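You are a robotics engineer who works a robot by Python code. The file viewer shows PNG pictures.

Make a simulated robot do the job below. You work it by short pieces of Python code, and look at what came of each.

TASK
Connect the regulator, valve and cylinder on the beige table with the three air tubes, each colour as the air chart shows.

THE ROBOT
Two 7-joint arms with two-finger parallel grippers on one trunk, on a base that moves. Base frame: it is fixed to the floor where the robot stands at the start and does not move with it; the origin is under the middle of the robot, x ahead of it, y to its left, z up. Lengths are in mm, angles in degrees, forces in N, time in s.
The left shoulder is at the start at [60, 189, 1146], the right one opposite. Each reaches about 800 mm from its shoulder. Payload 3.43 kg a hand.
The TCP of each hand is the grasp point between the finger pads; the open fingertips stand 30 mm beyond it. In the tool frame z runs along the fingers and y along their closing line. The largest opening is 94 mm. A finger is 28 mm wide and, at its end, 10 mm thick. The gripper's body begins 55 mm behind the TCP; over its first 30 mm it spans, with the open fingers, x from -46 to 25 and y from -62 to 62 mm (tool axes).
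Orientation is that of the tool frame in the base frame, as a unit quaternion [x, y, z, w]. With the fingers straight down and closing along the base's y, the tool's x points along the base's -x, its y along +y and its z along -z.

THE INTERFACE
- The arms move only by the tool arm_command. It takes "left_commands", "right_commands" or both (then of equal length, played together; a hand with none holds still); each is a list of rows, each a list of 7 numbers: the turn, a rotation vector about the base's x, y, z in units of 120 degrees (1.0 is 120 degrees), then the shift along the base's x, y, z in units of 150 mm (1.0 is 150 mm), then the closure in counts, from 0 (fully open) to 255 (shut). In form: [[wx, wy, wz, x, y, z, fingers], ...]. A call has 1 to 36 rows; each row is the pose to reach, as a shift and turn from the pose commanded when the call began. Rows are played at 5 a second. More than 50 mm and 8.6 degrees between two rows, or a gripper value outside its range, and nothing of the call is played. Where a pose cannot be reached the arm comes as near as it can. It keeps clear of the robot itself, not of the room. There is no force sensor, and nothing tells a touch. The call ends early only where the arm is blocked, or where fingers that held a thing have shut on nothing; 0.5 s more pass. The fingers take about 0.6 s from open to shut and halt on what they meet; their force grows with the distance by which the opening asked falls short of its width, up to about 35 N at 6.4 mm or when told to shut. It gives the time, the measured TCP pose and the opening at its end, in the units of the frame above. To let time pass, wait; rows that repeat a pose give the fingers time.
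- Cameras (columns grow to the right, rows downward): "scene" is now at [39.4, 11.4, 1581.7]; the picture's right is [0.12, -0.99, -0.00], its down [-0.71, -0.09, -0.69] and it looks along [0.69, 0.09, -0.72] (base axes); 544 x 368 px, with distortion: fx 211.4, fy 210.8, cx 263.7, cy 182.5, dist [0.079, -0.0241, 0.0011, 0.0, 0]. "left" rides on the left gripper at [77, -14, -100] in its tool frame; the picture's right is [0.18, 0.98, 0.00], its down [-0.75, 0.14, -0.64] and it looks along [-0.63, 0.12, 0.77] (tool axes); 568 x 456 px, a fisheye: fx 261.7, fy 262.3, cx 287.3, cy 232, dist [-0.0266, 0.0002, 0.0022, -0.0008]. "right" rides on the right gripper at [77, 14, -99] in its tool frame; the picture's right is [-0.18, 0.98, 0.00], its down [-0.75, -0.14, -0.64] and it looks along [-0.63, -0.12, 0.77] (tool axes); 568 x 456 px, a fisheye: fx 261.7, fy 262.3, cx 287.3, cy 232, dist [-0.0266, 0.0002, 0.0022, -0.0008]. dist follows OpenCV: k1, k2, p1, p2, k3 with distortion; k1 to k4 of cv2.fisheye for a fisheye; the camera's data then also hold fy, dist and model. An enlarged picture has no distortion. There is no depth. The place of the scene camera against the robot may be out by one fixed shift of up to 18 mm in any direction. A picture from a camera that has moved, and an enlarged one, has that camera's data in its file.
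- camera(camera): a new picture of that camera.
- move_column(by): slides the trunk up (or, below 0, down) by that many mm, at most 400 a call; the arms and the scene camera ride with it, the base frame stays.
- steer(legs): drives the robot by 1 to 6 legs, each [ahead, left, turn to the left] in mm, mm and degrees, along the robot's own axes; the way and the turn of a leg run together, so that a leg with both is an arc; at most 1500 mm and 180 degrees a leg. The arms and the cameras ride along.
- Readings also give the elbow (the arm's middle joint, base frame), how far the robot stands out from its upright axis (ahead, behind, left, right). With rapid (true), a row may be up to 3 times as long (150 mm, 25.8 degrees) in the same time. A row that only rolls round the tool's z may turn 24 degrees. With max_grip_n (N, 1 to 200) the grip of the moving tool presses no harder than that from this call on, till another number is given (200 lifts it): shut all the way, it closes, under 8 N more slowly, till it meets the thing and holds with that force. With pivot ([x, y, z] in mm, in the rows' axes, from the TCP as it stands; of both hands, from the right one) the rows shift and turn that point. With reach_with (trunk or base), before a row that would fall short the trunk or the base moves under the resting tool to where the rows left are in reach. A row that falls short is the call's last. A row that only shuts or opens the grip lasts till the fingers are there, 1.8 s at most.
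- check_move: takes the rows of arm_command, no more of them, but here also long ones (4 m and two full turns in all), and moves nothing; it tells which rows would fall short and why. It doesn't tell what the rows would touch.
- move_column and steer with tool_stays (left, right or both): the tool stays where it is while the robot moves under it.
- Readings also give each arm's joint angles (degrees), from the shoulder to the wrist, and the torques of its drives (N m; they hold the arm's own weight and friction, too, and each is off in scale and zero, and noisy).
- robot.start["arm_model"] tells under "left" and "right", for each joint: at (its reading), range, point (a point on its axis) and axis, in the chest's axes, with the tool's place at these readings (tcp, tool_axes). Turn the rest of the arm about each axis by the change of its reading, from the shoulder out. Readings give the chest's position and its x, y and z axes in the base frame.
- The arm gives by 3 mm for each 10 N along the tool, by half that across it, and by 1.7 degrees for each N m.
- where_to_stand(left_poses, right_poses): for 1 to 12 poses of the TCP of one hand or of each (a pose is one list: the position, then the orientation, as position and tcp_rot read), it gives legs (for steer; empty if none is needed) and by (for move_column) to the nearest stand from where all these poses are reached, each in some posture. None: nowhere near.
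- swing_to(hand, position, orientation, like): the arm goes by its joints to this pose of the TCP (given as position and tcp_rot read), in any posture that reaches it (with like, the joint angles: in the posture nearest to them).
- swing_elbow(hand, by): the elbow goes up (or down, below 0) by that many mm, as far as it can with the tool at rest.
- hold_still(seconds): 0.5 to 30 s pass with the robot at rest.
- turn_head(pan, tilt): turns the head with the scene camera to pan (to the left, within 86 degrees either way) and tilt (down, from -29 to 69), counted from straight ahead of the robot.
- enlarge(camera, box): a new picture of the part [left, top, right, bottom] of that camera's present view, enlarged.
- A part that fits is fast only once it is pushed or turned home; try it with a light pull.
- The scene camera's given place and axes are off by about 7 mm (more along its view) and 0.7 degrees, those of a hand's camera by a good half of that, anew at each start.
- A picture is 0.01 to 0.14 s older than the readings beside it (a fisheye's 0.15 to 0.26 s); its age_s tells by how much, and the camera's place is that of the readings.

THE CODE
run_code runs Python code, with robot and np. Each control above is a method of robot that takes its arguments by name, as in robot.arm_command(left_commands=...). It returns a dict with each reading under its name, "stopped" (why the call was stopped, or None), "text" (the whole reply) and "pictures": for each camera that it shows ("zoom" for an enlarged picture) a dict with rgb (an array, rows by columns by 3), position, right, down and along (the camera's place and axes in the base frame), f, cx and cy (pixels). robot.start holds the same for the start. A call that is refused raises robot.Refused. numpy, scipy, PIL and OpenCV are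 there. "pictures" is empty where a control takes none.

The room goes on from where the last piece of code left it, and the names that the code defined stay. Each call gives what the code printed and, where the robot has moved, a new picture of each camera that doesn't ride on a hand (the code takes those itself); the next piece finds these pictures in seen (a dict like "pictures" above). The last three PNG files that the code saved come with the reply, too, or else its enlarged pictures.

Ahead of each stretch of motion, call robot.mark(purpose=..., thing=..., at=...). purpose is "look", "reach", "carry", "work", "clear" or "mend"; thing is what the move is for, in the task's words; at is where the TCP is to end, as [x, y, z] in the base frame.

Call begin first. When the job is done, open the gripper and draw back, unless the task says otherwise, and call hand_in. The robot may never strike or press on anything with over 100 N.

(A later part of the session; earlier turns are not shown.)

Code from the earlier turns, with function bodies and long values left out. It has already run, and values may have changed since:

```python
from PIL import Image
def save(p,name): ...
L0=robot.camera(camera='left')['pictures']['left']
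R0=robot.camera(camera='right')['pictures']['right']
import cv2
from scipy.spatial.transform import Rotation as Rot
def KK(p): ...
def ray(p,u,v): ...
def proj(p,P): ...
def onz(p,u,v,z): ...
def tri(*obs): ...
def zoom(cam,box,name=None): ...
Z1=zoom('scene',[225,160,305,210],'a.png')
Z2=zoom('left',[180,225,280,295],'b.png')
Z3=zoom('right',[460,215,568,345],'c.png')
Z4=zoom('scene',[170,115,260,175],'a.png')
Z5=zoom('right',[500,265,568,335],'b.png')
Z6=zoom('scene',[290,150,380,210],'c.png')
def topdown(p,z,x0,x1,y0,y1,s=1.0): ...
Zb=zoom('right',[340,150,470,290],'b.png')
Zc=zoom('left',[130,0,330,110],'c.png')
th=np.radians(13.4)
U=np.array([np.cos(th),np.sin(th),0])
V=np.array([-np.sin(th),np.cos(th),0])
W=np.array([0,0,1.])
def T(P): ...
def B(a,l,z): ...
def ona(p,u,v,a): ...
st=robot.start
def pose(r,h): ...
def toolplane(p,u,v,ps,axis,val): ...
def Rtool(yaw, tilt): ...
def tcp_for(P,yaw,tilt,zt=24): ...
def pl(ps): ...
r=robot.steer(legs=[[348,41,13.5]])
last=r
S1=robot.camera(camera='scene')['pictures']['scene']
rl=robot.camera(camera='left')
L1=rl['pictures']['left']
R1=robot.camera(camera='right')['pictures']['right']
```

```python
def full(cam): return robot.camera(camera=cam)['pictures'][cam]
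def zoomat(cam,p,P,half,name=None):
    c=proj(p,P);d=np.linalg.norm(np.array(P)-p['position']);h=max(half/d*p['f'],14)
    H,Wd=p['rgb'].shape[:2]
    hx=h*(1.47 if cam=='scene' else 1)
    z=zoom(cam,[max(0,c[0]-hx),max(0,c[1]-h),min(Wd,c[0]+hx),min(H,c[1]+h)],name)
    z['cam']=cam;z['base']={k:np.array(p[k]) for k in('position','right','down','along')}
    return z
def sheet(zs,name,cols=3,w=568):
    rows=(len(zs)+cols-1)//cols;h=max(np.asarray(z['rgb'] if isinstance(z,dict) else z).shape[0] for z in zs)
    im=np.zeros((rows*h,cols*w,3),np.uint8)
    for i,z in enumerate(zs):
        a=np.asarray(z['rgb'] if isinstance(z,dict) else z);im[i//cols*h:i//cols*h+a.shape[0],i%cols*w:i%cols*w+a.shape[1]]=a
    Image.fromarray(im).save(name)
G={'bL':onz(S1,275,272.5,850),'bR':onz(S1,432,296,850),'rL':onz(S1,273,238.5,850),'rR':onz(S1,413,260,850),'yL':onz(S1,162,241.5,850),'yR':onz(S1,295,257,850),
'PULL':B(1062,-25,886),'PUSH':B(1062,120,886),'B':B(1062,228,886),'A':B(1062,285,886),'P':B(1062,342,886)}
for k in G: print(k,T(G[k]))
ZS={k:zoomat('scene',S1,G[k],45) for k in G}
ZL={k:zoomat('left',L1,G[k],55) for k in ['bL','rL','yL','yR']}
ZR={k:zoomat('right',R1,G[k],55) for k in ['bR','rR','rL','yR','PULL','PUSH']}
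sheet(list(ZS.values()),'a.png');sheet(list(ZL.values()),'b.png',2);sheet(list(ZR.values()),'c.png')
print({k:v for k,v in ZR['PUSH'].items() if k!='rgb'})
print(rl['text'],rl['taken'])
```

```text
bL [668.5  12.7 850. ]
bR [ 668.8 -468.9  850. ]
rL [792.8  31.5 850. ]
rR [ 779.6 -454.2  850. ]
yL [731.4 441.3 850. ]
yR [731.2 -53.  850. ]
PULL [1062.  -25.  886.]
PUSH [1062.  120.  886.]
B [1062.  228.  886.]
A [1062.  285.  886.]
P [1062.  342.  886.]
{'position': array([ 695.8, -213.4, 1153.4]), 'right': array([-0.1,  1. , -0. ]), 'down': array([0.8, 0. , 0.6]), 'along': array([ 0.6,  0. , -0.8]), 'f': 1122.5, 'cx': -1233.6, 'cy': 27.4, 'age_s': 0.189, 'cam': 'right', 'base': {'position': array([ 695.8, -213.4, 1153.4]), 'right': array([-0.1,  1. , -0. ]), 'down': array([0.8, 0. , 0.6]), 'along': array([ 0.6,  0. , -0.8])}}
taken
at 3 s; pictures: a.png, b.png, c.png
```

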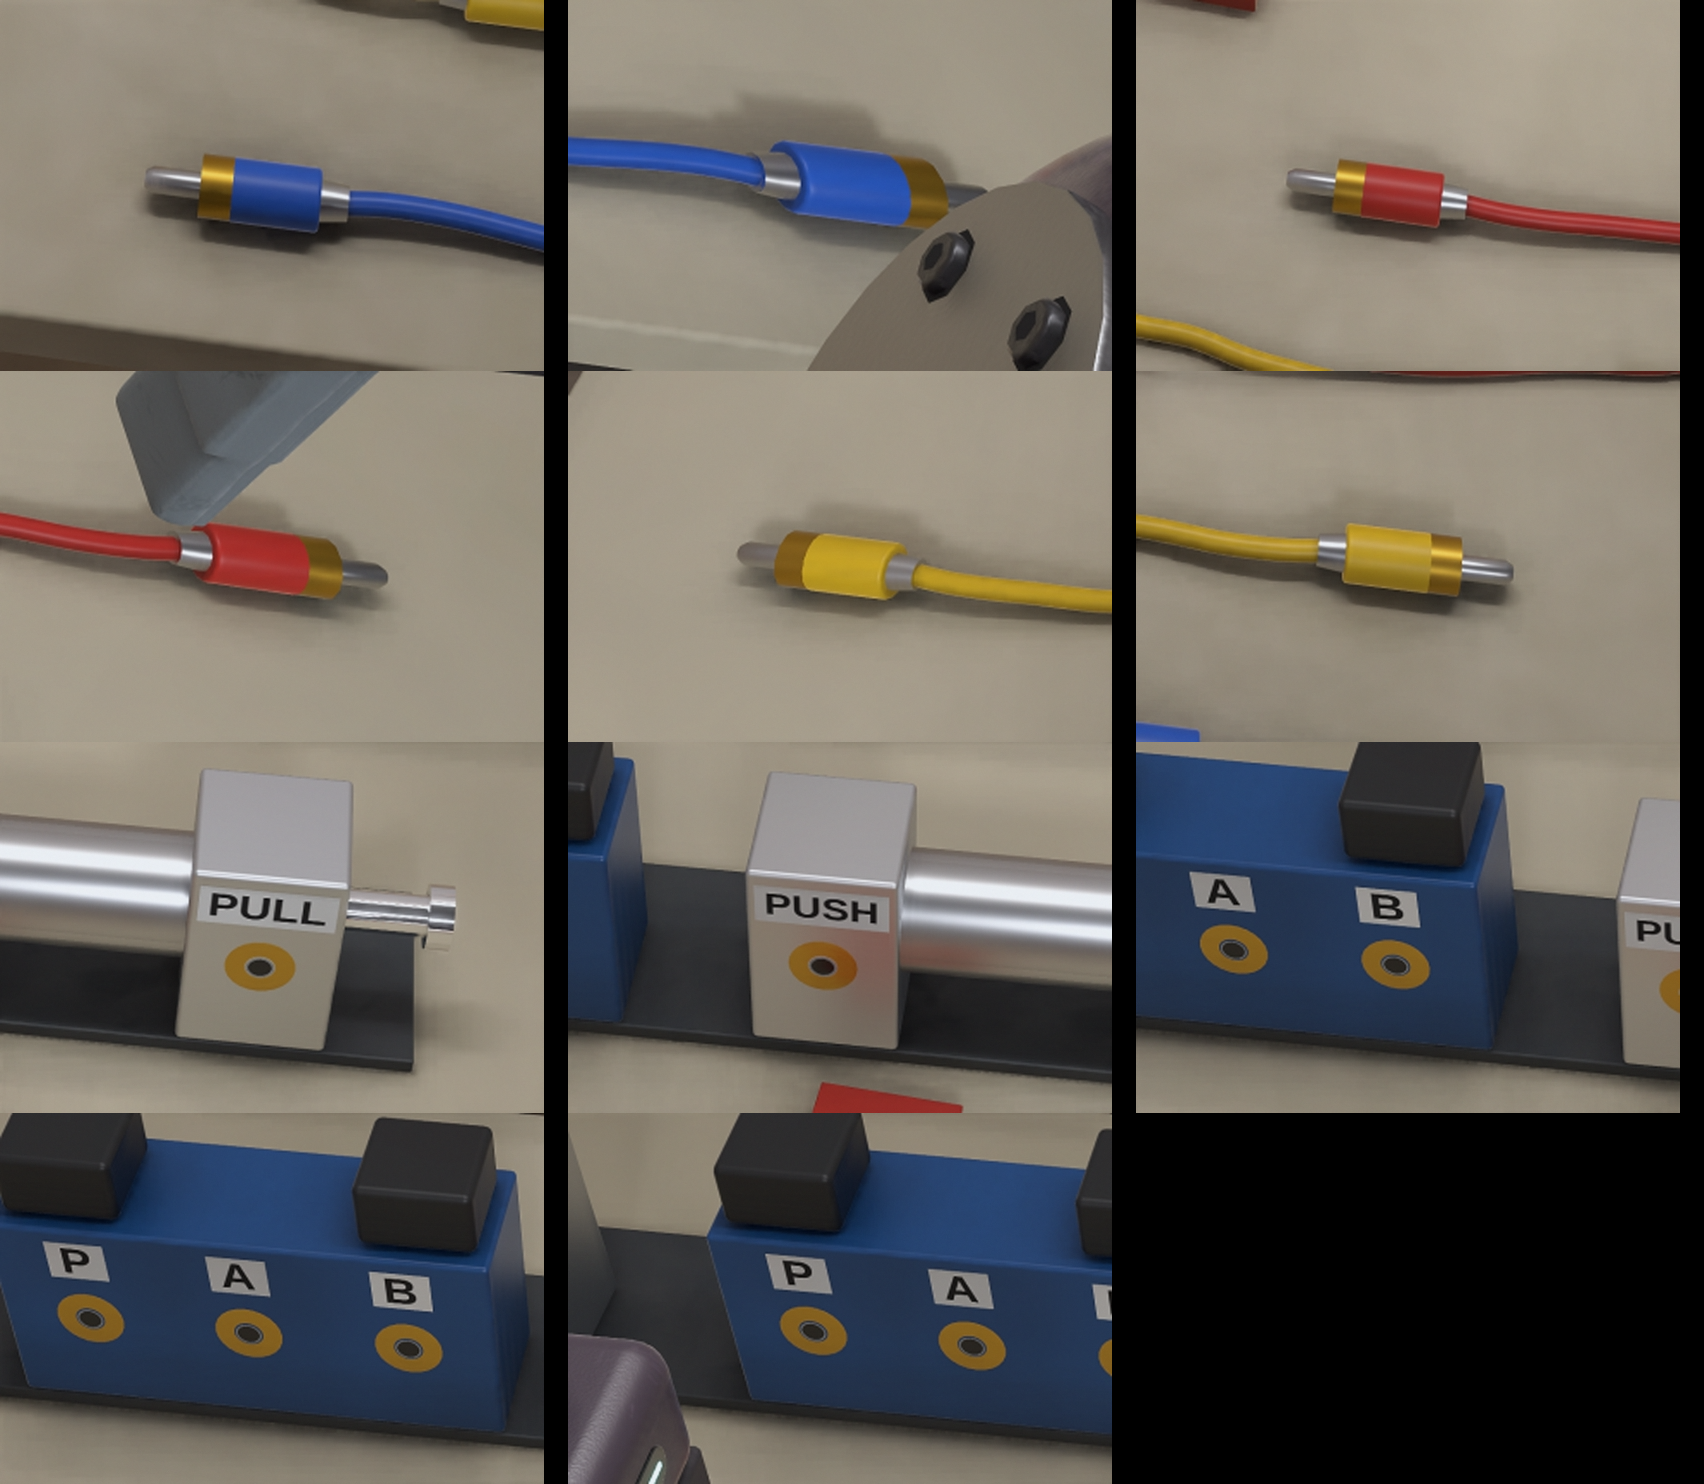

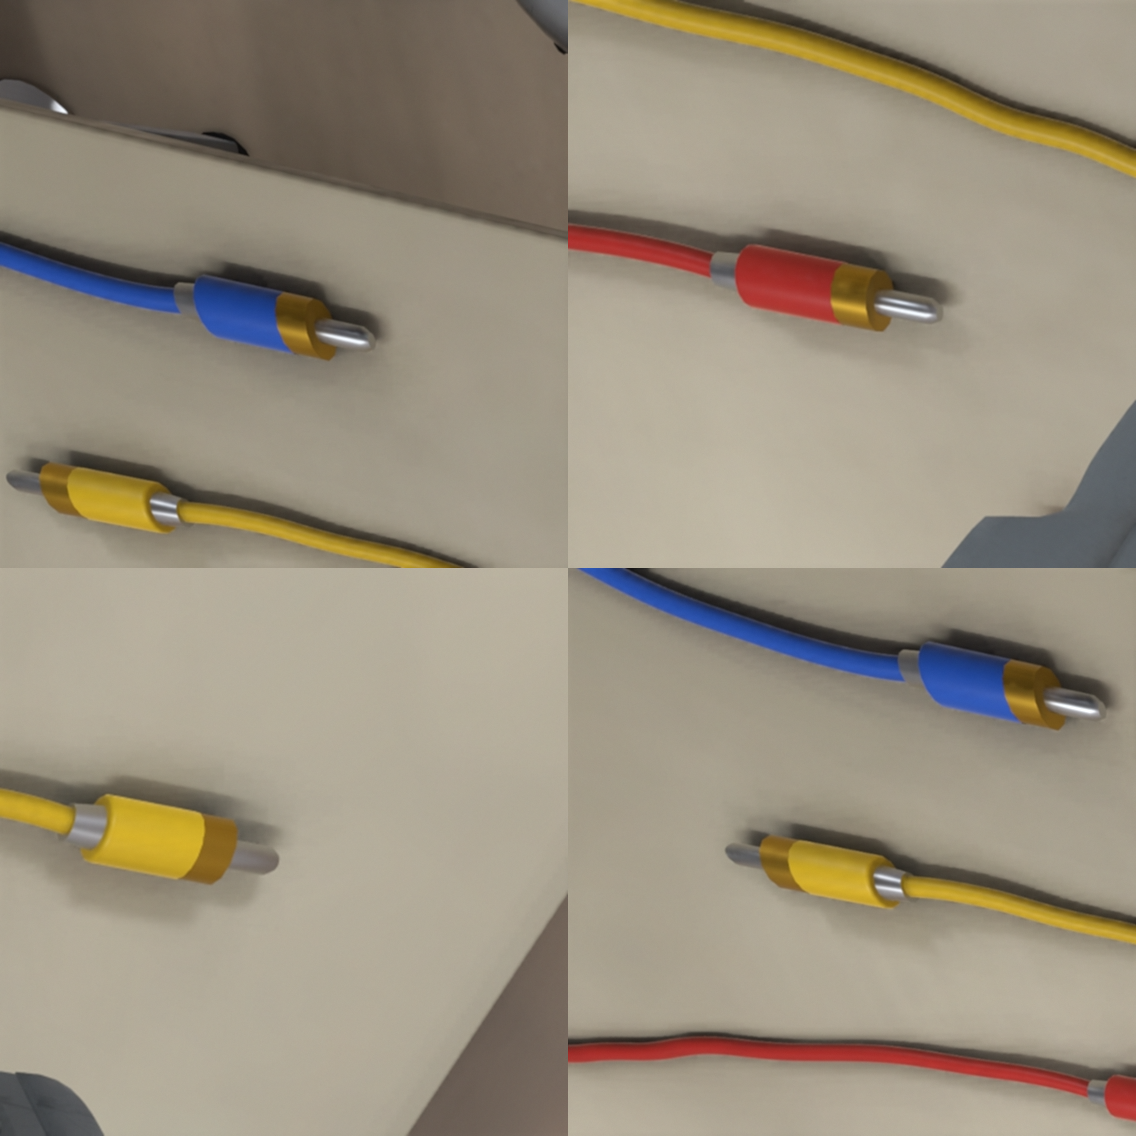

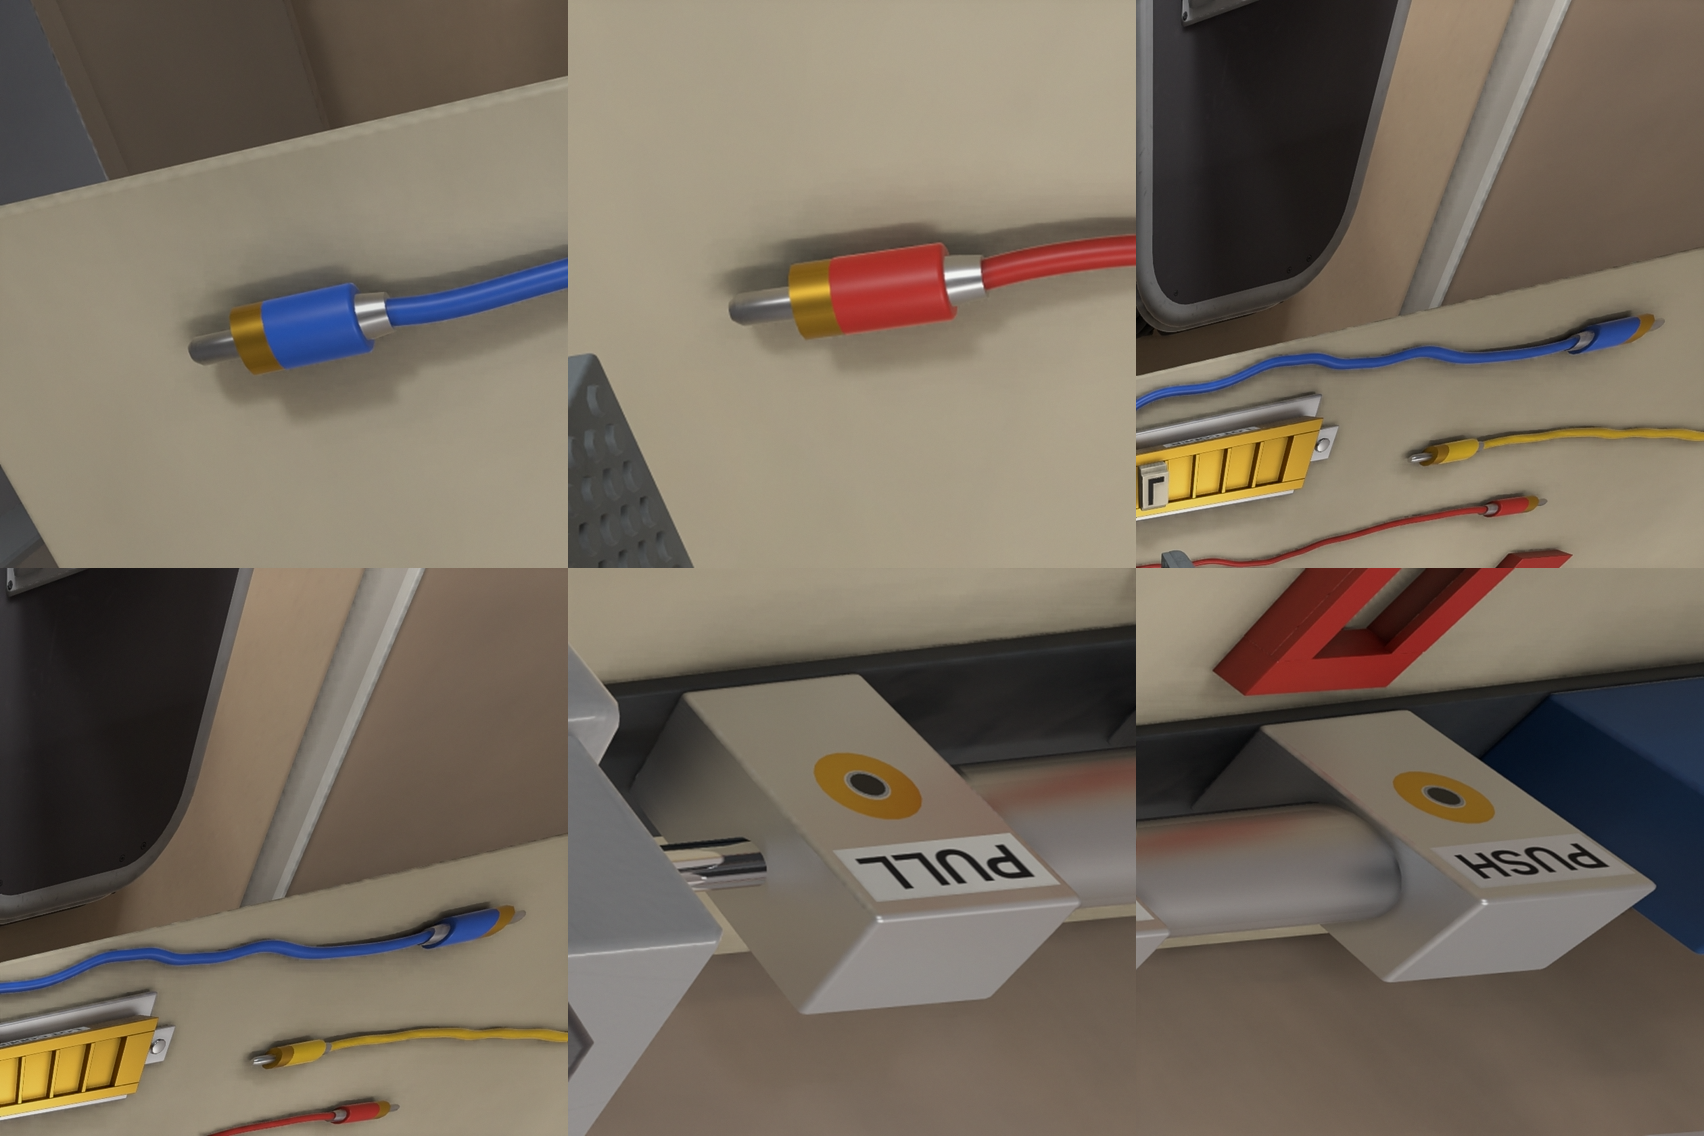

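```python
from scipy.optimize import least_squares
from scipy.ndimage import map_coordinates
def pj(z,P):
    d=np.atleast_2d(P)-z['position'];w=d@z['along']
    return np.stack([z['cx']+z['f']*(d@z['right'])/w,z['cy']+z['f']*(d@z['down'])/w],-1)
def unit(v): return v/np.linalg.norm(v)
DIM=dict(R=7.5,L=30.,C=8.,rn=3.3,N=14.)
def cmodel(o,F,d,D,parts):
    # points and tangents of the visible edges of a coupling (F: centre of the front face, d: toward the tip)
    v=o-F;e1=v-d*(v@d);h=np.linalg.norm(e1);e1=e1/h;e2=np.cross(d,e1);P=[];Tn=[]
    def lines(r,ss):
        c=r/h;s=np.sqrt(1-c*c)
        for sg in(1,-1):
            for t in ss: P.append(F+d*t+r*(c*e1+sg*s*e2));Tn.append(d)
    def arc(r,t,angs):
        for a in np.radians(angs): P.append(F+d*t+r*(np.cos(a)*e1+np.sin(a)*e2));Tn.append(-np.sin(a)*e1+np.cos(a)*e2)
    if 'side' in parts: lines(D['R'],np.linspace(-D['L']+3,-1.5,12))
    if 'band' in parts: arc(D['R'],-D['C'],np.linspace(-65,65,11))
    if 'front' in parts: arc(D['R'],0,np.linspace(-65,65,11))
    if 'frontfar' in parts: arc(D['R'],0,[110,120,130,140,220,230,240,250])
    if 'rear' in parts: arc(D['R']-.4,-D['L']+.2,np.linspace(-55,55,7))
    if 'rearfar' in parts: arc(D['R']-.4,-D['L']+.2,[115,125,133,227,235,245])
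    if 'nip' in parts: lines(D['rn'],np.linspace(7,11,3))
    return np.array(P),np.array(Tn)
def labim(z): return cv2.GaussianBlur(cv2.cvtColor(np.asarray(z['rgb']).astype(np.uint8),cv2.COLOR_RGB2LAB).astype(np.float32),(0,0),1.0)*np.array([.5,1,1],np.float32)
def search(im,uv,n,k):
    ts=np.arange(-k-1,k+1.01,.5);q=uv[:,None]+n[:,None]*ts[None,:,None]
    val=np.stack([map_coordinates(im[...,c],[q[...,1],q[...,0]],order=1,mode='nearest') for c in range(3)],-1)
    g=np.linalg.norm(val[:,4:]-val[:,:-4],axis=-1);t=ts[2:-2]
    i=np.argmax(g*np.exp(-.5*(t/(1.3*k))**2),1);w=g**2*(np.abs(t[None]-t[i][:,None])<=1.5)
    return uv+n*((w*t).sum(1)/(w.sum(1)+1e-9))[:,None]
def cfit(z,F0,d0,parts=None,ks=(14,9,5,3),sd=0.05,free=False):
    o=z['position'];im=labim(z);d0=unit(d0);b1=unit(np.cross(d0,o-F0));b2=np.cross(d0,b1)
    if parts is None: parts=['side','band','nip']+(['frontfar','rear'] if (o-F0)@d0>0 else ['front','rearfar'])
    def un(x):
        D=dict(DIM)
        if free: D.update(R=DIM['R']+x[5],C=DIM['C']+x[6],rn=DIM['rn']+x[7])
        return F0+x[:3],unit(d0+x[3]*b1+x[4]*b2),D
    x=np.zeros(8)
    for k in ks:
        P,Tn=cmodel(o,*un(x),parts);uv=pj(z,P);t=pj(z,P+.01*Tn)-uv;n=np.stack([-t[:,1],t[:,0]],1);n/=np.linalg.norm(n,axis=1)[:,None]
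        q=search(im,uv,n,k)
        f=lambda x:np.r_[((pj(z,cmodel(o,*un(x),parts)[0])-q)*n).sum(1),x[:3]/15,x[3]/.3,x[4]/sd,x[5:]/2]
        s=least_squares(f,x,loss='soft_l1',f_scale=max(.5,k/6));x=s.x
    F,d,D=un(x);v=np.asarray(z['rgb']).astype(np.uint8).copy()
    for u in pj(z,cmodel(o,F,d,D,parts)[0]): cv2.circle(v,(int(round(u[0])),int(round(u[1]))),1,(0,255,0),-1)
    for u in pj(z,np.array([F,F+d*D['N'],F-d*D['L']])): cv2.drawMarker(v,(int(round(u[0])),int(round(u[1]))),(255,0,255),0,9)
    return dict(F=F,d=d,D=D,vis=v,rms=float(np.median(np.abs(s.fun[:-8]))))
def cinit(z,tip,rear,zz=850):
    a=onz(z,*tip,zz);b=onz(z,*rear,zz);d=unit(a-b);return (a+b)/2+d*11.5,d
def ringfit(z,uv,aplane=1062,angs=np.arange(0,360,10),rad=12.,ks=(10,6,3)):
    C0=ona(z,*uv,aplane);im=labim(z);an=np.radians(angs);E=np.cos(an)[:,None]*V+np.sin(an)[:,None]*W;Tn=-np.sin(an)[:,None]*V+np.cos(an)[:,None]*W
    mk=lambda x:C0+x[0]*V+x[1]*W+(rad+x[2])*E
    x=np.zeros(3)
    for k in ks:
        P=mk(x);u=pj(z,P);t=pj(z,P+.01*Tn)-u;n=np.stack([-t[:,1],t[:,0]],1);n/=np.linalg.norm(n,axis=1)[:,None];q=search(im,u,n,k)
        s=least_squares(lambda x:((pj(z,mk(x))-q)*n).sum(1),x,loss='soft_l1',f_scale=.7);x=s.x
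    C=C0+x[0]*V+x[1]*W;v=np.asarray(z['rgb']).astype(np.uint8).copy()
    for u in np.r_[pj(z,mk(x)),pj(z,C)]: cv2.circle(v,(int(round(u[0])),int(round(u[1]))),1,(0,255,0),-1)
    return dict(C=C,uv=pj(z,C)[0],r=rad+x[2],vis=v,rms=float(np.median(np.abs(s.fun))))
clicks=[('bL',ZS['bL'],(145,180),(350,204)),('rL',ZS['rL'],(150,180),(331,205)),('rR',ZS['rR'],(388,206),(175,177)),('yL',ZS['yL'],(170,183),(354,205)),('yR',ZS['yR'],(378,202),(181,179)),('bR',ZS['bR'],(428,202),(190,170)),
('bL',ZL['bL'],(373,340),(180,297)),('rL',ZL['rL'],(373,312),(145,267)),('yL',ZL['yL'],(279,292),(68,252)),('yR',ZL['yR'],(159,285),(340,318)),
('bR',ZR['bR'],(189,352),(390,312)),('rR',ZR['rR'],(161,310),(417,273)),('yR',ZR['yR'],(253,493),(330,479))]
vs=[];fits=[]
for n,z,a,b in clicks:
    f=cfit(z,*cinit(z,a,b),free=True,ks=(8,5,3));fits.append(f);vs.append(f['vis'][100:400]);print(n,z['cam'],T(f['F']),(T(f['d'])*57.3),{k:round(v,2) for k,v in f['D'].items()},round(f['rms'],2))
sheet(vs,'a.png')
rc=[('PULL',ZS['PULL'],(260,226)),('PUSH',ZS['PUSH'],(255,224)),('B',ZS['B'],(259,223)),('A',ZS['A'],(249,221)),('P',ZS['P'],(246,218)),('PULL',ZR['PULL'],(299,216)),('PUSH',ZR['PUSH'],(307,228)),
('PULL',Z4,(470,146)),('PUSH',Z4,(310.5,156)),('B',Z4,(195,163)),('A',Z4,(130,167))]
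rf=[]
for n,z,uv in rc:
    f=ringfit(z,uv,ks=(4,3,2));rf.append(f);print(n,T(f['C']),f['uv'],round(f['r'],2),round(f['rms'],2))
for r_,Lp_,Rp_ in((st,L0,R0),(last,L1,R1)):
    for h,p in(('left',Lp_),('right',Rp_)):
        P_,R_=pose(r_,h);print(h,R_.inv().apply(p['position']-P_),R_.inv().apply(p['along']).round(4).tolist(),R_.inv().apply(p['right']).round(4).tolist())
```

```text
bL scene [654.2  30.5 885.3] [-0.6 57.3 -0.6] {'R': np.float64(7.45), 'L': 30.0, 'C': np.float64(7.92), 'rn': np.float64(2.47), 'N': 14.0} 0.32
rL scene [775.3  51.1 880.3] [ 1.3 57.3 -0.7] {'R': np.float64(7.44), 'L': 30.0, 'C': np.float64(8.0), 'rn': np.float64(2.54), 'N': 14.0} 0.29
rR scene [ 767.3 -453.8  869.2] [ -1.9 -57.3   0.2] {'R': np.float64(7.5), 'L': 30.0, 'C': np.float64(7.92), 'rn': np.float64(3.21), 'N': 14.0} 0.11
yL scene [717.  437.7 879.7] [-0.1 57.3  0.3] {'R': np.float64(7.51), 'L': 30.0, 'C': np.float64(7.93), 'rn': np.float64(3.08), 'N': 14.0} 0.09
yR scene [717.1 -63.5 877.9] [  0.1 -57.3  -0.9] {'R': np.float64(7.52), 'L': 30.0, 'C': np.float64(8.02), 'rn': np.float64(0.97), 'N': 14.0} 0.09
bR scene [ 660.5 -471.8  873.1] [  0.3 -57.3  -0.4] {'R': np.float64(7.44), 'L': 30.0, 'C': np.float64(7.89), 'rn': np.float64(3.03), 'N': 14.0} 0.22
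bL left [663.8  16.  864.5] [-1.  57.3 -0.4] {'R': np.float64(7.4), 'L': 30.0, 'C': np.float64(7.83), 'rn': np.float64(2.54), 'N': 14.0} 0.37
rL left [783.1  36.3 863.5] [ 1.1 57.3  0.4] {'R': np.float64(7.41), 'L': 30.0, 'C': np.float64(7.83), 'rn': np.float64(0.93), 'N': 14.0} 0.15
yL left [723.5 422.8 861.8] [-0.2 57.3 -0.4] {'R': np.float64(7.45), 'L': 30.0, 'C': np.float64(7.89), 'rn': np.float64(3.15), 'N': 14.0} 0.14
yR left [724.1 -79.  863.4] [ -0.1 -57.3   0.2] {'R': np.float64(7.49), 'L': 30.0, 'C': np.float64(7.87), 'rn': np.float64(3.11), 'N': 14.0} 0.15
bR right [ 664.8 -483.1  865.9] [ -0.3 -57.3  -0.7] {'R': np.float64(7.39), 'L': 30.0, 'C': np.float64(7.96), 'rn': np.float64(3.09), 'N': 14.0} 0.09
rR right [ 769.1 -463.   865.4] [ -1.7 -57.3  -0.2] {'R': np.float64(7.4), 'L': 30.0, 'C': np.float64(7.96), 'rn': np.float64(3.1), 'N': 14.0} 0.09
yR right [728.4 -66.  852.2] [  1.  -57.3  -1.1] {'R': np.float64(7.68), 'L': 30.0, 'C': np.float64(8.03), 'rn': np.float64(2.05), 'N': 14.0} 0.16
PULL [1062.   -23.1  865.6] [259.4 224.5] 12.26 0.02
PUSH [1062.   128.1  866.2] [254.4 223.5] 12.26 0.03
B [1062.   236.1  866.3] [259.2 222.3] 12.35 0.03
A [1062.   295.5  866.6] [248.5 219.8] 12.36 0.02
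P [1062.   355.1  866.7] [245.1 217.5] 12.34 0.02
PULL [1062.    -1.3  872.7] [298.6 217. ] 12.58 0.04
PUSH [1062.   152.7  872.2] [306.5 228.5] 12.55 0.05
PULL [1062.   -22.   887.8] [470.  145.4] 11.81 0.01
PUSH [1062.   124.9  888.2] [310.5 155.3] 11.81 0.01
B [1062.   229.9  888.5] [194.5 162.5] 11.96 0.01
A [1062.   287.8  888.6] [130.  166.6] 11.96 0.02
left [ 74.8 -13.4 -97.2] [-0.6314, 0.1198, 0.7662] [0.1858, 0.9825, -0.0006]
right [ 75.8  14.4 -99.5] [-0.6302, -0.1198, 0.7671] [-0.1855, 0.9827, 0.0011]
left [ 76.  -14.3 -98.9] [-0.6316, 0.1165, 0.7665] [0.1841, 0.9829, 0.0023]
right [ 77.   14.6 -99. ] [-0.6318, -0.1185, 0.7659] [-0.1839, 0.983, 0.0004]
at 3 s; pictures: a.png
```

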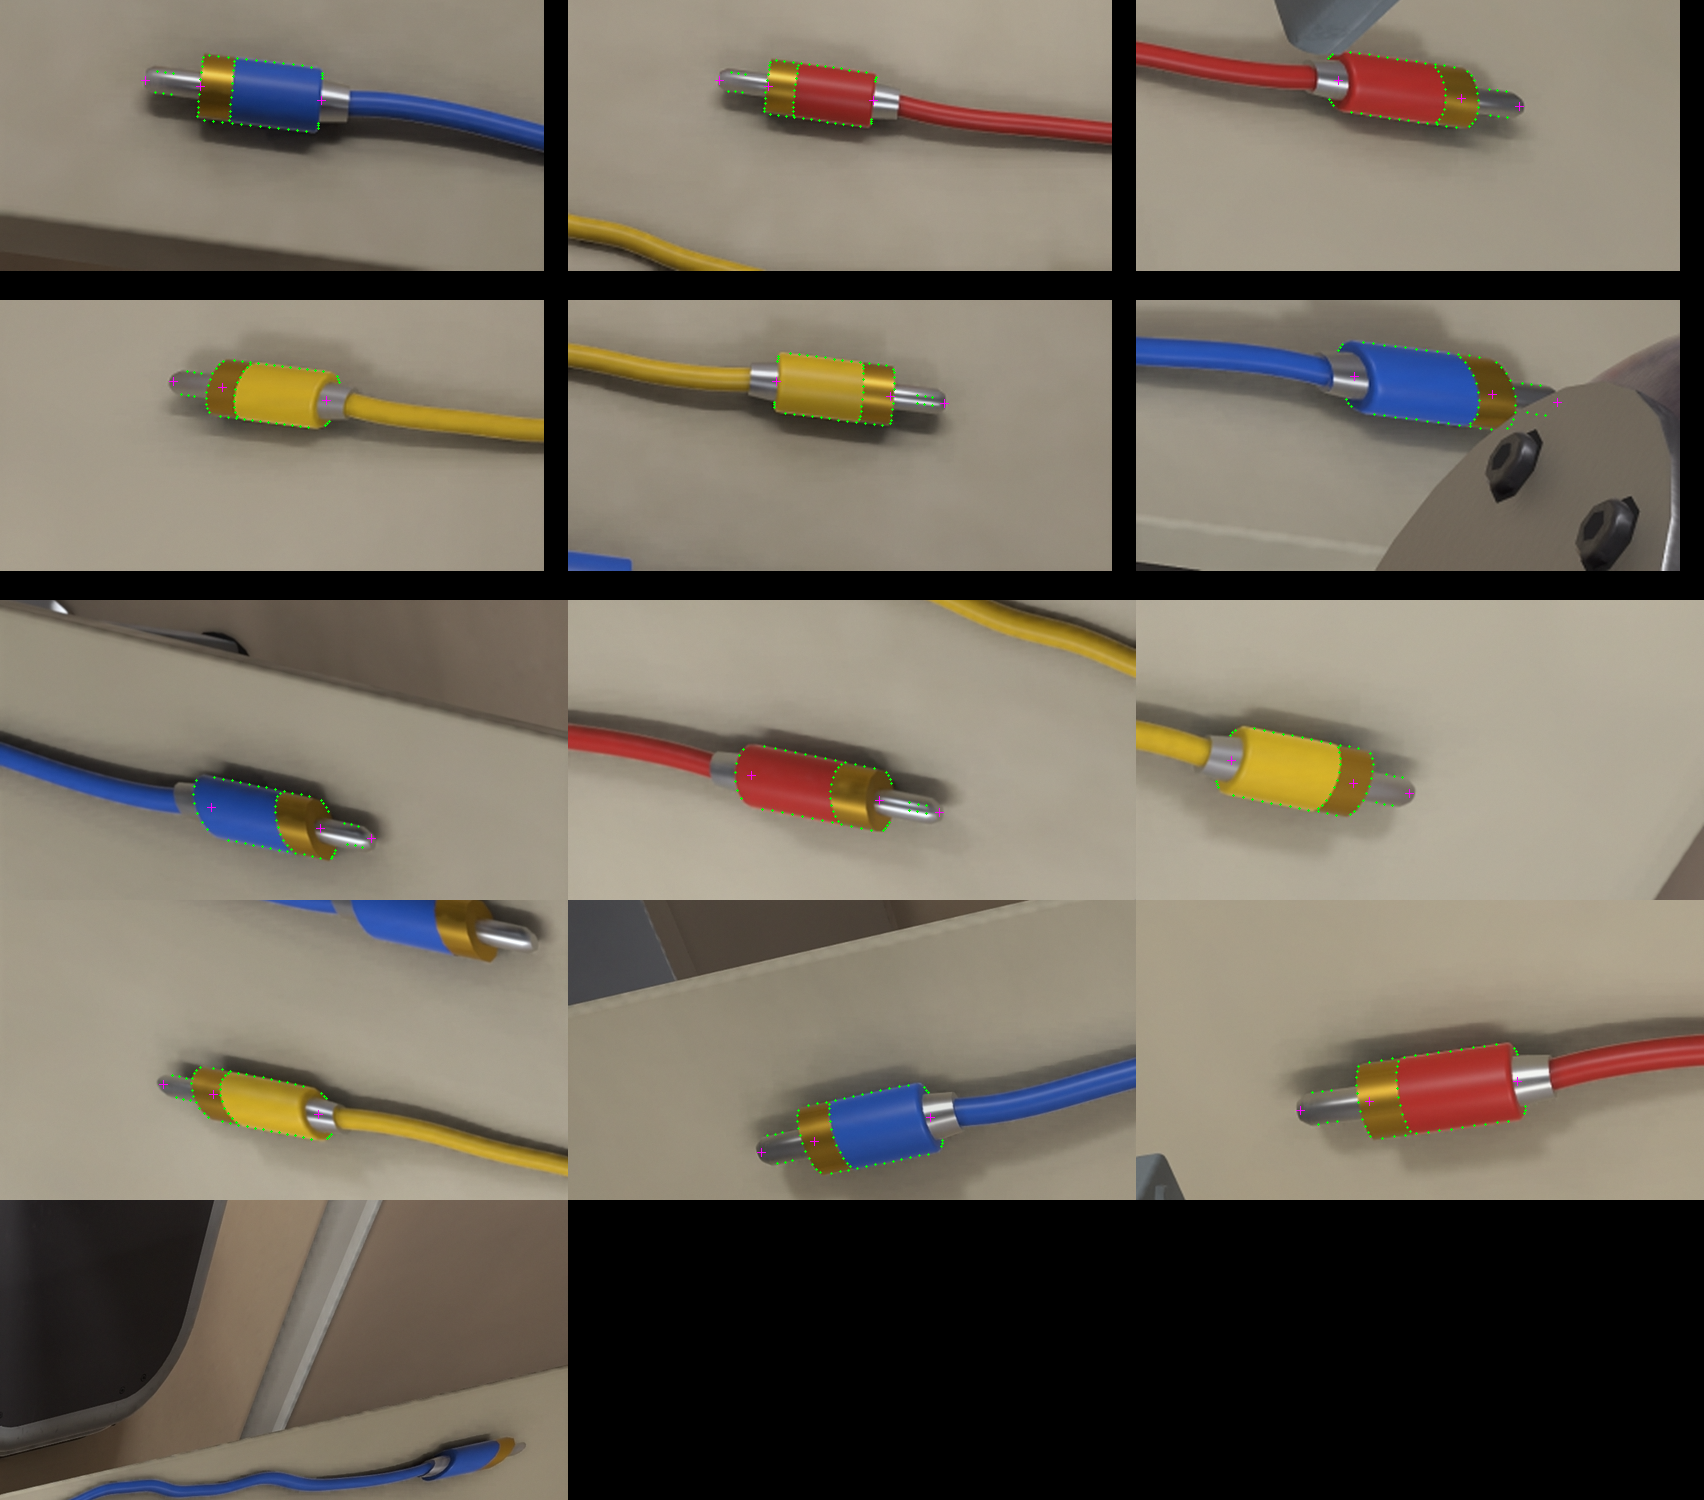

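```python
DIM.update(R=7.45,C=7.93,rn=3.1)
OBS=[]
def Rcam(z): 
    M=np.stack([z['right'],z['down'],z['along']],1);u,_,vt=np.linalg.svd(M);return u@vt
def addobs(name,z,P,kind,cam=None,scale=1.,sr=None):
    d=P-z['position'];c=np.array([d@z['right'],d@z['down'],d@z['along']]);cam=cam or z['cam']
    OBS.append(dict(n=name,cam=cam,key=(cam,)+tuple(np.round(z['position'],1)),o=np.array(z['position']),R=Rcam(z),c=c*scale,kind=kind,P=P,sr=sr or (.003 if kind=='ring' else .006)))
for (n,z,a,b),f in zip(clicks,fits):
    f=cfit(z,f['F'],f['d'],ks=(4,3),parts=['side','band']+(['frontfar','rear'] if (z['position']-f['F'])@f['d']>0 else ['front','rearfar']))
    addobs(n,z,f['F'],'cpl',sr=.05 if (n=='yR' and z['cam']=='right') else .012)
for (n,z,uv),f in zip(rc,rf): addobs(n,z,f['C'],'ring',cam=z.get('cam','scene'),scale=12/f['r'])
for n,z,cam,a,b in [('bL',Z1,'scene',(91,242),(171,237)),('rL',Z1,'scene',(57,117),(131,114)),('yR',Z1,'scene',(270,162),(194,169)),('bL',Z2,'left',(329,245),(193,249)),('rR',Z6,'scene',(319,116),(257,121)),('bR',Z6,'scene',(397,208),(331,214)),('bL',Z3,'right',(428,35),(385,43))]:
    f=cfit(z,*cinit(z,a,b),ks=(3,2,2));addobs(n,z,f['F'],'cpl',cam=cam,sr=.05)
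for n,uv in [('PULL',(294,97)),('PUSH',(383,85)),('B',(454,73)),('A',(496,67)),('P',(543,61))]:
    f=ringfit(Z5,uv,ks=(2,2));addobs(n,Z5,f['C'],'ring',cam='right',scale=12/f['r'],sr=.02)
CAMS=['scene','left','right'];PORTS=['OUT','P','A','B','PUSH','PULL']
def BA(verbose=True):
    global CAL,PT,SC,KEYX
    names=sorted({o['n'] for o in OBS});keys=list(dict.fromkeys(o['key'] for o in OBS))
    ni={n:i for i,n in enumerate(names)};ki={k:i for i,k in enumerate(keys)}
    P0=np.array([np.mean([o['P'] for o in OBS if o['n']==n],0) for n in names])
    ci=np.array([CAMS.index(o['cam']) for o in OBS]);kk=np.array([ki[o['key']] for o in OBS]);pi=np.array([ni[o['n']] for o in OBS])
    oo=np.array([o['o'] for o in OBS]);RR=np.array([o['R'] for o in OBS]);cc=np.array([o['c'] for o in OBS]);rg=np.linalg.norm(cc,axis=1);cu=cc/rg[:,None]
    kd=np.array([0 if o['kind']=='ring' else 1 for o in OBS]);sr=np.array([o['sr'] for o in OBS])
    ip=[ni[n] for n in names if n in PORTS];ic=[ni[n] for n in names if n in('bL','bR','rL','rR','yL','yR')]
    def un(x): return x[:18].reshape(3,6),x[18:20],x[20:24],x[24:24+6*len(keys)].reshape(-1,6),P0+x[24+6*len(keys):].reshape(-1,3)
    def f(x):
        cal,sc,g,kx,P=un(x);e=cal[ci]+kx[kk]
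        c=np.einsum('nij,ni->nj',RR,P[pi]-oo)-e[:,:3];c=Rot.from_rotvec(np.radians(e[:,3:])).inv().apply(c);r=np.linalg.norm(c,axis=1)
        r1=(c/r[:,None]-cu)*(r/(.12+r*.0004))[:,None];r2=(r/(rg*(1+sc[kd]))-1)/sr
        return np.r_[np.c_[r1,r2].ravel(),(cal/np.array([[10,10,12,.6,.6,.6],[3,3,4,.35,.35,.35],[3,3,4,.35,.35,.35]])).ravel(),sc/.1,(kx/np.array([.9,.9,.9,.1,.1,.1])).ravel(),
          (P[ip,2]-885-g[0])/.1,(P[ip]@U-1055-g[1]-g[2]*(P[ip]@V)/1000)/.15,(P[ic,2]-850-g[3])/.4,g/100]
    s=least_squares(f,np.zeros(24+6*len(keys)+3*len(names)),loss='soft_l1',f_scale=2.5,x_scale='jac');cal,sc,g,kx,P=un(s.x)
    sd=np.sqrt(np.diag(np.linalg.inv(s.jac.T@s.jac)));sP=sd[24+6*len(keys):].reshape(-1,3)
    CAL=dict(zip(CAMS,cal));PT=dict(zip(names,P));SC=1+sc;KEYX=dict(zip(keys,kx))
    if verbose:
        print('cost',round(s.cost,1),'n',len(OBS),'scale',SC.round(4).tolist(),sd[18:20].round(4).tolist(),'g',g,sd[20:24])
        for i,c in enumerate(CAMS): print(c,cal[i].round(2).tolist(),sd[6*i:6*i+6].round(2).tolist())
        for n in names: print(n,T(PT[n]),sP[ni[n]])
        res=s.fun[:4*len(OBS)].reshape(-1,4)
        for o,r in zip(OBS,res):
            if np.abs(r).max()>2.5: print('  res',o['n'],o['key'],r)
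        for k,e in zip(keys,kx):
            if np.abs(e/np.array([.9,.9,.9,.1,.1,.1])).max()>2.5: print('  key',k,e.round(2).tolist())
BA()
```

```text
cost 19.9 n 36 scale [0.9459, 0.9962] [0.0035, 0.0047] g [ 19.2 -35.6  -6.3  16.2] [3.2 3.2 3.7 2.9]
scene [6.64, 4.22, 16.21, -0.11, 0.36, -0.28] [3.02, 3.14, 3.13, 0.19, 0.17, 0.14]
left [-0.17, 0.01, -0.82, -0.28, -0.0, 0.03] [2.19, 2.4, 2.84, 0.25, 0.21, 0.18]
right [0.04, -0.17, -1.48, -0.28, 0.42, -0.07] [2.59, 2.44, 3.01, 0.18, 0.15, 0.14]
A [1017.7  261.1  904.2] [3.1 2.8 3.2]
B [1018.1  206.3  904.2] [3.1 2.7 3.2]
P [1017.4  315.7  904.2] [3.2 2.9 3.2]
PULL [1019.6  -33.1  904.2] [3.2 2.6 3.2]
PUSH [1018.7  106.5  904.2] [3.1 2.7 3.2]
bL [664.4  17.6 866.2] [2.6 2.2 2.9]
bR [ 666.8 -481.9  866.2] [3.1 2.9 2.9]
rL [782.9  38.  866.1] [2.7 2.3 2.9]
rR [ 771.1 -461.3  866.3] [3.3 2.9 2.9]
yL [723.2 421.6 866.2] [2.6 2.7 2.9]
yR [723.9 -75.9 866.4] [2.7 2.4 2.9]
  res PULL ('scene', np.float64(39.4), np.float64(11.4), np.float64(1581.7)) [-0.3  0.  -0.  -3. ]
  res PUSH ('scene', np.float64(39.4), np.float64(11.4), np.float64(1581.7)) [ 0.2  0.1  0.1 -3.2]
at 3 s; pictures: none, as the robot has not moved
```

```python
from scipy.interpolate import PchipInterpolator
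H=('left','right')
CMD={};GR={'left':0,'right':0};LOG=[]
def resync(r):
    for h in H: CMD[h]=pose(r,h)
resync(last)
def cnt(w): return float(np.clip(255*(1-w/94.),0,255))
def plan(ways,step=38,astep=7.5,n=None,grip=None,gspan=(0,1)):
    # ways: hand -> list of (position, Rotation); both lists have equal length or one hand only
    Y={}
    for h,w in ways.items():
        Y[h]=np.array([np.zeros(6)]+[np.r_[np.degrees((R*CMD[h][1].inv()).as_rotvec()),np.array(P)-CMD[h][0]] for P,R in w])
    seg=np.max([np.maximum(np.linalg.norm(np.diff(y[:,3:],axis=0),axis=1)/step,np.linalg.norm(np.diff(y[:,:3],axis=0),axis=1)/astep) for y in Y.values()],0)+1e-3
    s=np.r_[0,np.cumsum(seg)];N=n or max(2,int(np.ceil(s[-1]*1.2))+1)
    while True:
        t=(np.arange(N)+.5)/N;v=np.minimum(1,np.minimum(t,1-t)/.2+.1);q=np.cumsum(v)/v.sum()
        out={};ok=True
        for h,y in Y.items():
            z=PchipInterpolator(s,y)(q*s[-1]);dz=np.diff(np.r_[np.zeros((1,6)),z],axis=0)
            ok&=np.linalg.norm(dz[:,:3],axis=1).max()<8.4 and np.linalg.norm(dz[:,3:],axis=1).max()<49
            g1=(grip or {}).get(h,GR[h]);g=GR[h]+(g1-GR[h])*np.clip((q-gspan[0])/(gspan[1]-gspan[0]),0,1)
            out[h+'_commands']=[[float(a) for a in np.r_[zz[:3]/120,zz[3:]/150,round(gg)]] for zz,gg in zip(z,g)]
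        if ok: return out
        N+=1
def play(rows,quiet=False,**kw):
    global last
    r=robot.arm_command(**rows,**kw);last=r
    for h in H:
        if h+'_commands' in rows:
            e=np.array(rows[h+'_commands'][-1]);CMD[h]=(CMD[h][0]+e[3:6]*150,Rot.from_rotvec(np.radians(e[:3]*120))*CMD[h][1]);GR[h]=e[6]
    LOG.append((r,dict(CMD)))
    if r['stopped']: print('STOPPED',r['text'])
    if not quiet: show(r)
    return r
def show(r):
    for h in H:
        P,R=pose(r,h);print(h,'at',T(P),'err',T(P-CMD[h][0]),'rot err',T(np.degrees((R*CMD[h][1].inv()).as_rotvec())).round(2).tolist(),'w',r[h+'_gripper_width'],r[h+'_joint angles'],r[h+'_joint torques'])
    print('t',r['time_s'],'chest',T(r['chest position']))
def mark(p,t,at): robot.mark(purpose=p,thing=t,at=[round(float(x),1) for x in at])
TILT=8;ZT=25.5;SG=18.
def grasp_pose(F,yaw,dz=0):
    d=np.array([np.cos(np.radians(yaw)),np.sin(np.radians(yaw)),0])
    return tcp_for(F-d*SG+dz*W,yaw,TILT,ZT)
ways={'left':[grasp_pose(PT['bL'],104.2,55)],'right':[grasp_pose(PT['bR'],-76.7,55)]}
rows=plan(ways,grip={h:cnt(46) for h in H})
print(len(rows['left_commands']),robot.check_move(**rows)['text'])
```

```text
16 every row is in reach
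at 3 s; pictures: scene
```

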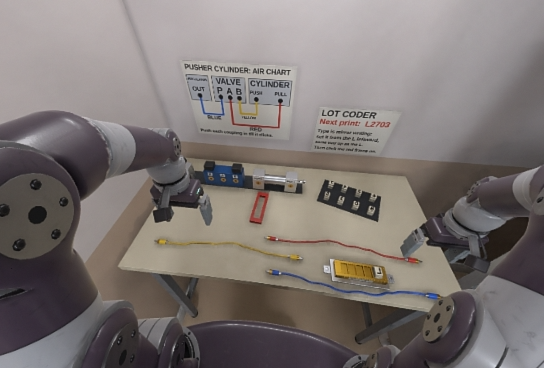

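```python
mark('reach','blue air tube, both couplings',ways['left'][-1][0])
play(rows)
def corr(z,cam=None,key=False):
    cam=cam or z['cam'];e=CAL[cam].copy()
    if key: e=e+KEYX.get((cam,)+tuple(np.round(z['position'],1)),0)
    R=Rcam(z);q=dict(z);q['position']=z['position']+R@e[:3];R2=R@Rot.from_rotvec(np.radians(e[3:])).as_matrix();q['right'],q['down'],q['along']=R2.T;return q
def toraw(z,P,cam=None):
    q=corr(z,cam);return z['position']+Rcam(z)@(Rcam(q).T@(P-q['position']))
S2=full('scene');L2=full('left');R2=full('right')
DIRS={'bL':V,'rL':V,'yL':V,'bR':-V,'rR':-V,'yR':-V}
def cobs(n,cam,p,half=40,add=True,ks=(16,9,5,3),parts=None):
    z=zoomat(cam,p,toraw(p,PT[n]-DIRS[n]*10,cam),half);F0=toraw(z,PT[n])
    f=cfit(z,F0,DIRS[n],ks=ks,parts=parts or ['side','band']+(['frontfar','rear'] if (z['position']-F0)@DIRS[n]>0 else ['front','rearfar']),sd=.02)
    print(n,cam,'dF',T(f['F']-F0),'dir',T(f['d'])*57.3,'rms',round(f['rms'],2));f['z']=z
    if add and f['rms']<.45: addobs(n,z,f['F'],'cpl')
    return f
fl=cobs('bL','left',L2);fr=cobs('bR','right',R2)
zo=zoomat('scene',S2,toraw(S2,B(1017,420,920),'scene'),90)
sheet([L2,R2,zo,fl['vis'],fr['vis']],'a.png')
```

```text
left at [665.6  -3.8 947.7] err [1.  0.2 1.3] rot err [0.24, -0.12, -0.04] w 46.3 [-40.7, 22.6, 22.1, 110.4, -12.0, 30.7, 141.8] [-0.26, -10.56, -7.25, -2.22, -0.05, 0.0, 0.02]
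right at [ 665.2 -459.7  946.9] err [-1.6  0.7  0.4] rot err [-0.15, 0.13, -0.04] w 46.2 [43.4, 27.6, 15.6, 111.3, -17.3, 20.8, 63.0] [-0.6, -6.59, -6.28, -4.4, -0.04, 0.0, -0.06]
t 7.3 chest [ 344.     0.2 1146.8]
bL left dF [ 0.1 -0.2 -7. ] dir [ -1.4  53.5 -20.5] rms 0.81
bR right dF [-2.5 -2.   0.9] dir [ -0.  -57.3  -0.9] rms 0.38
at 7 s; pictures: scene, a.png
```

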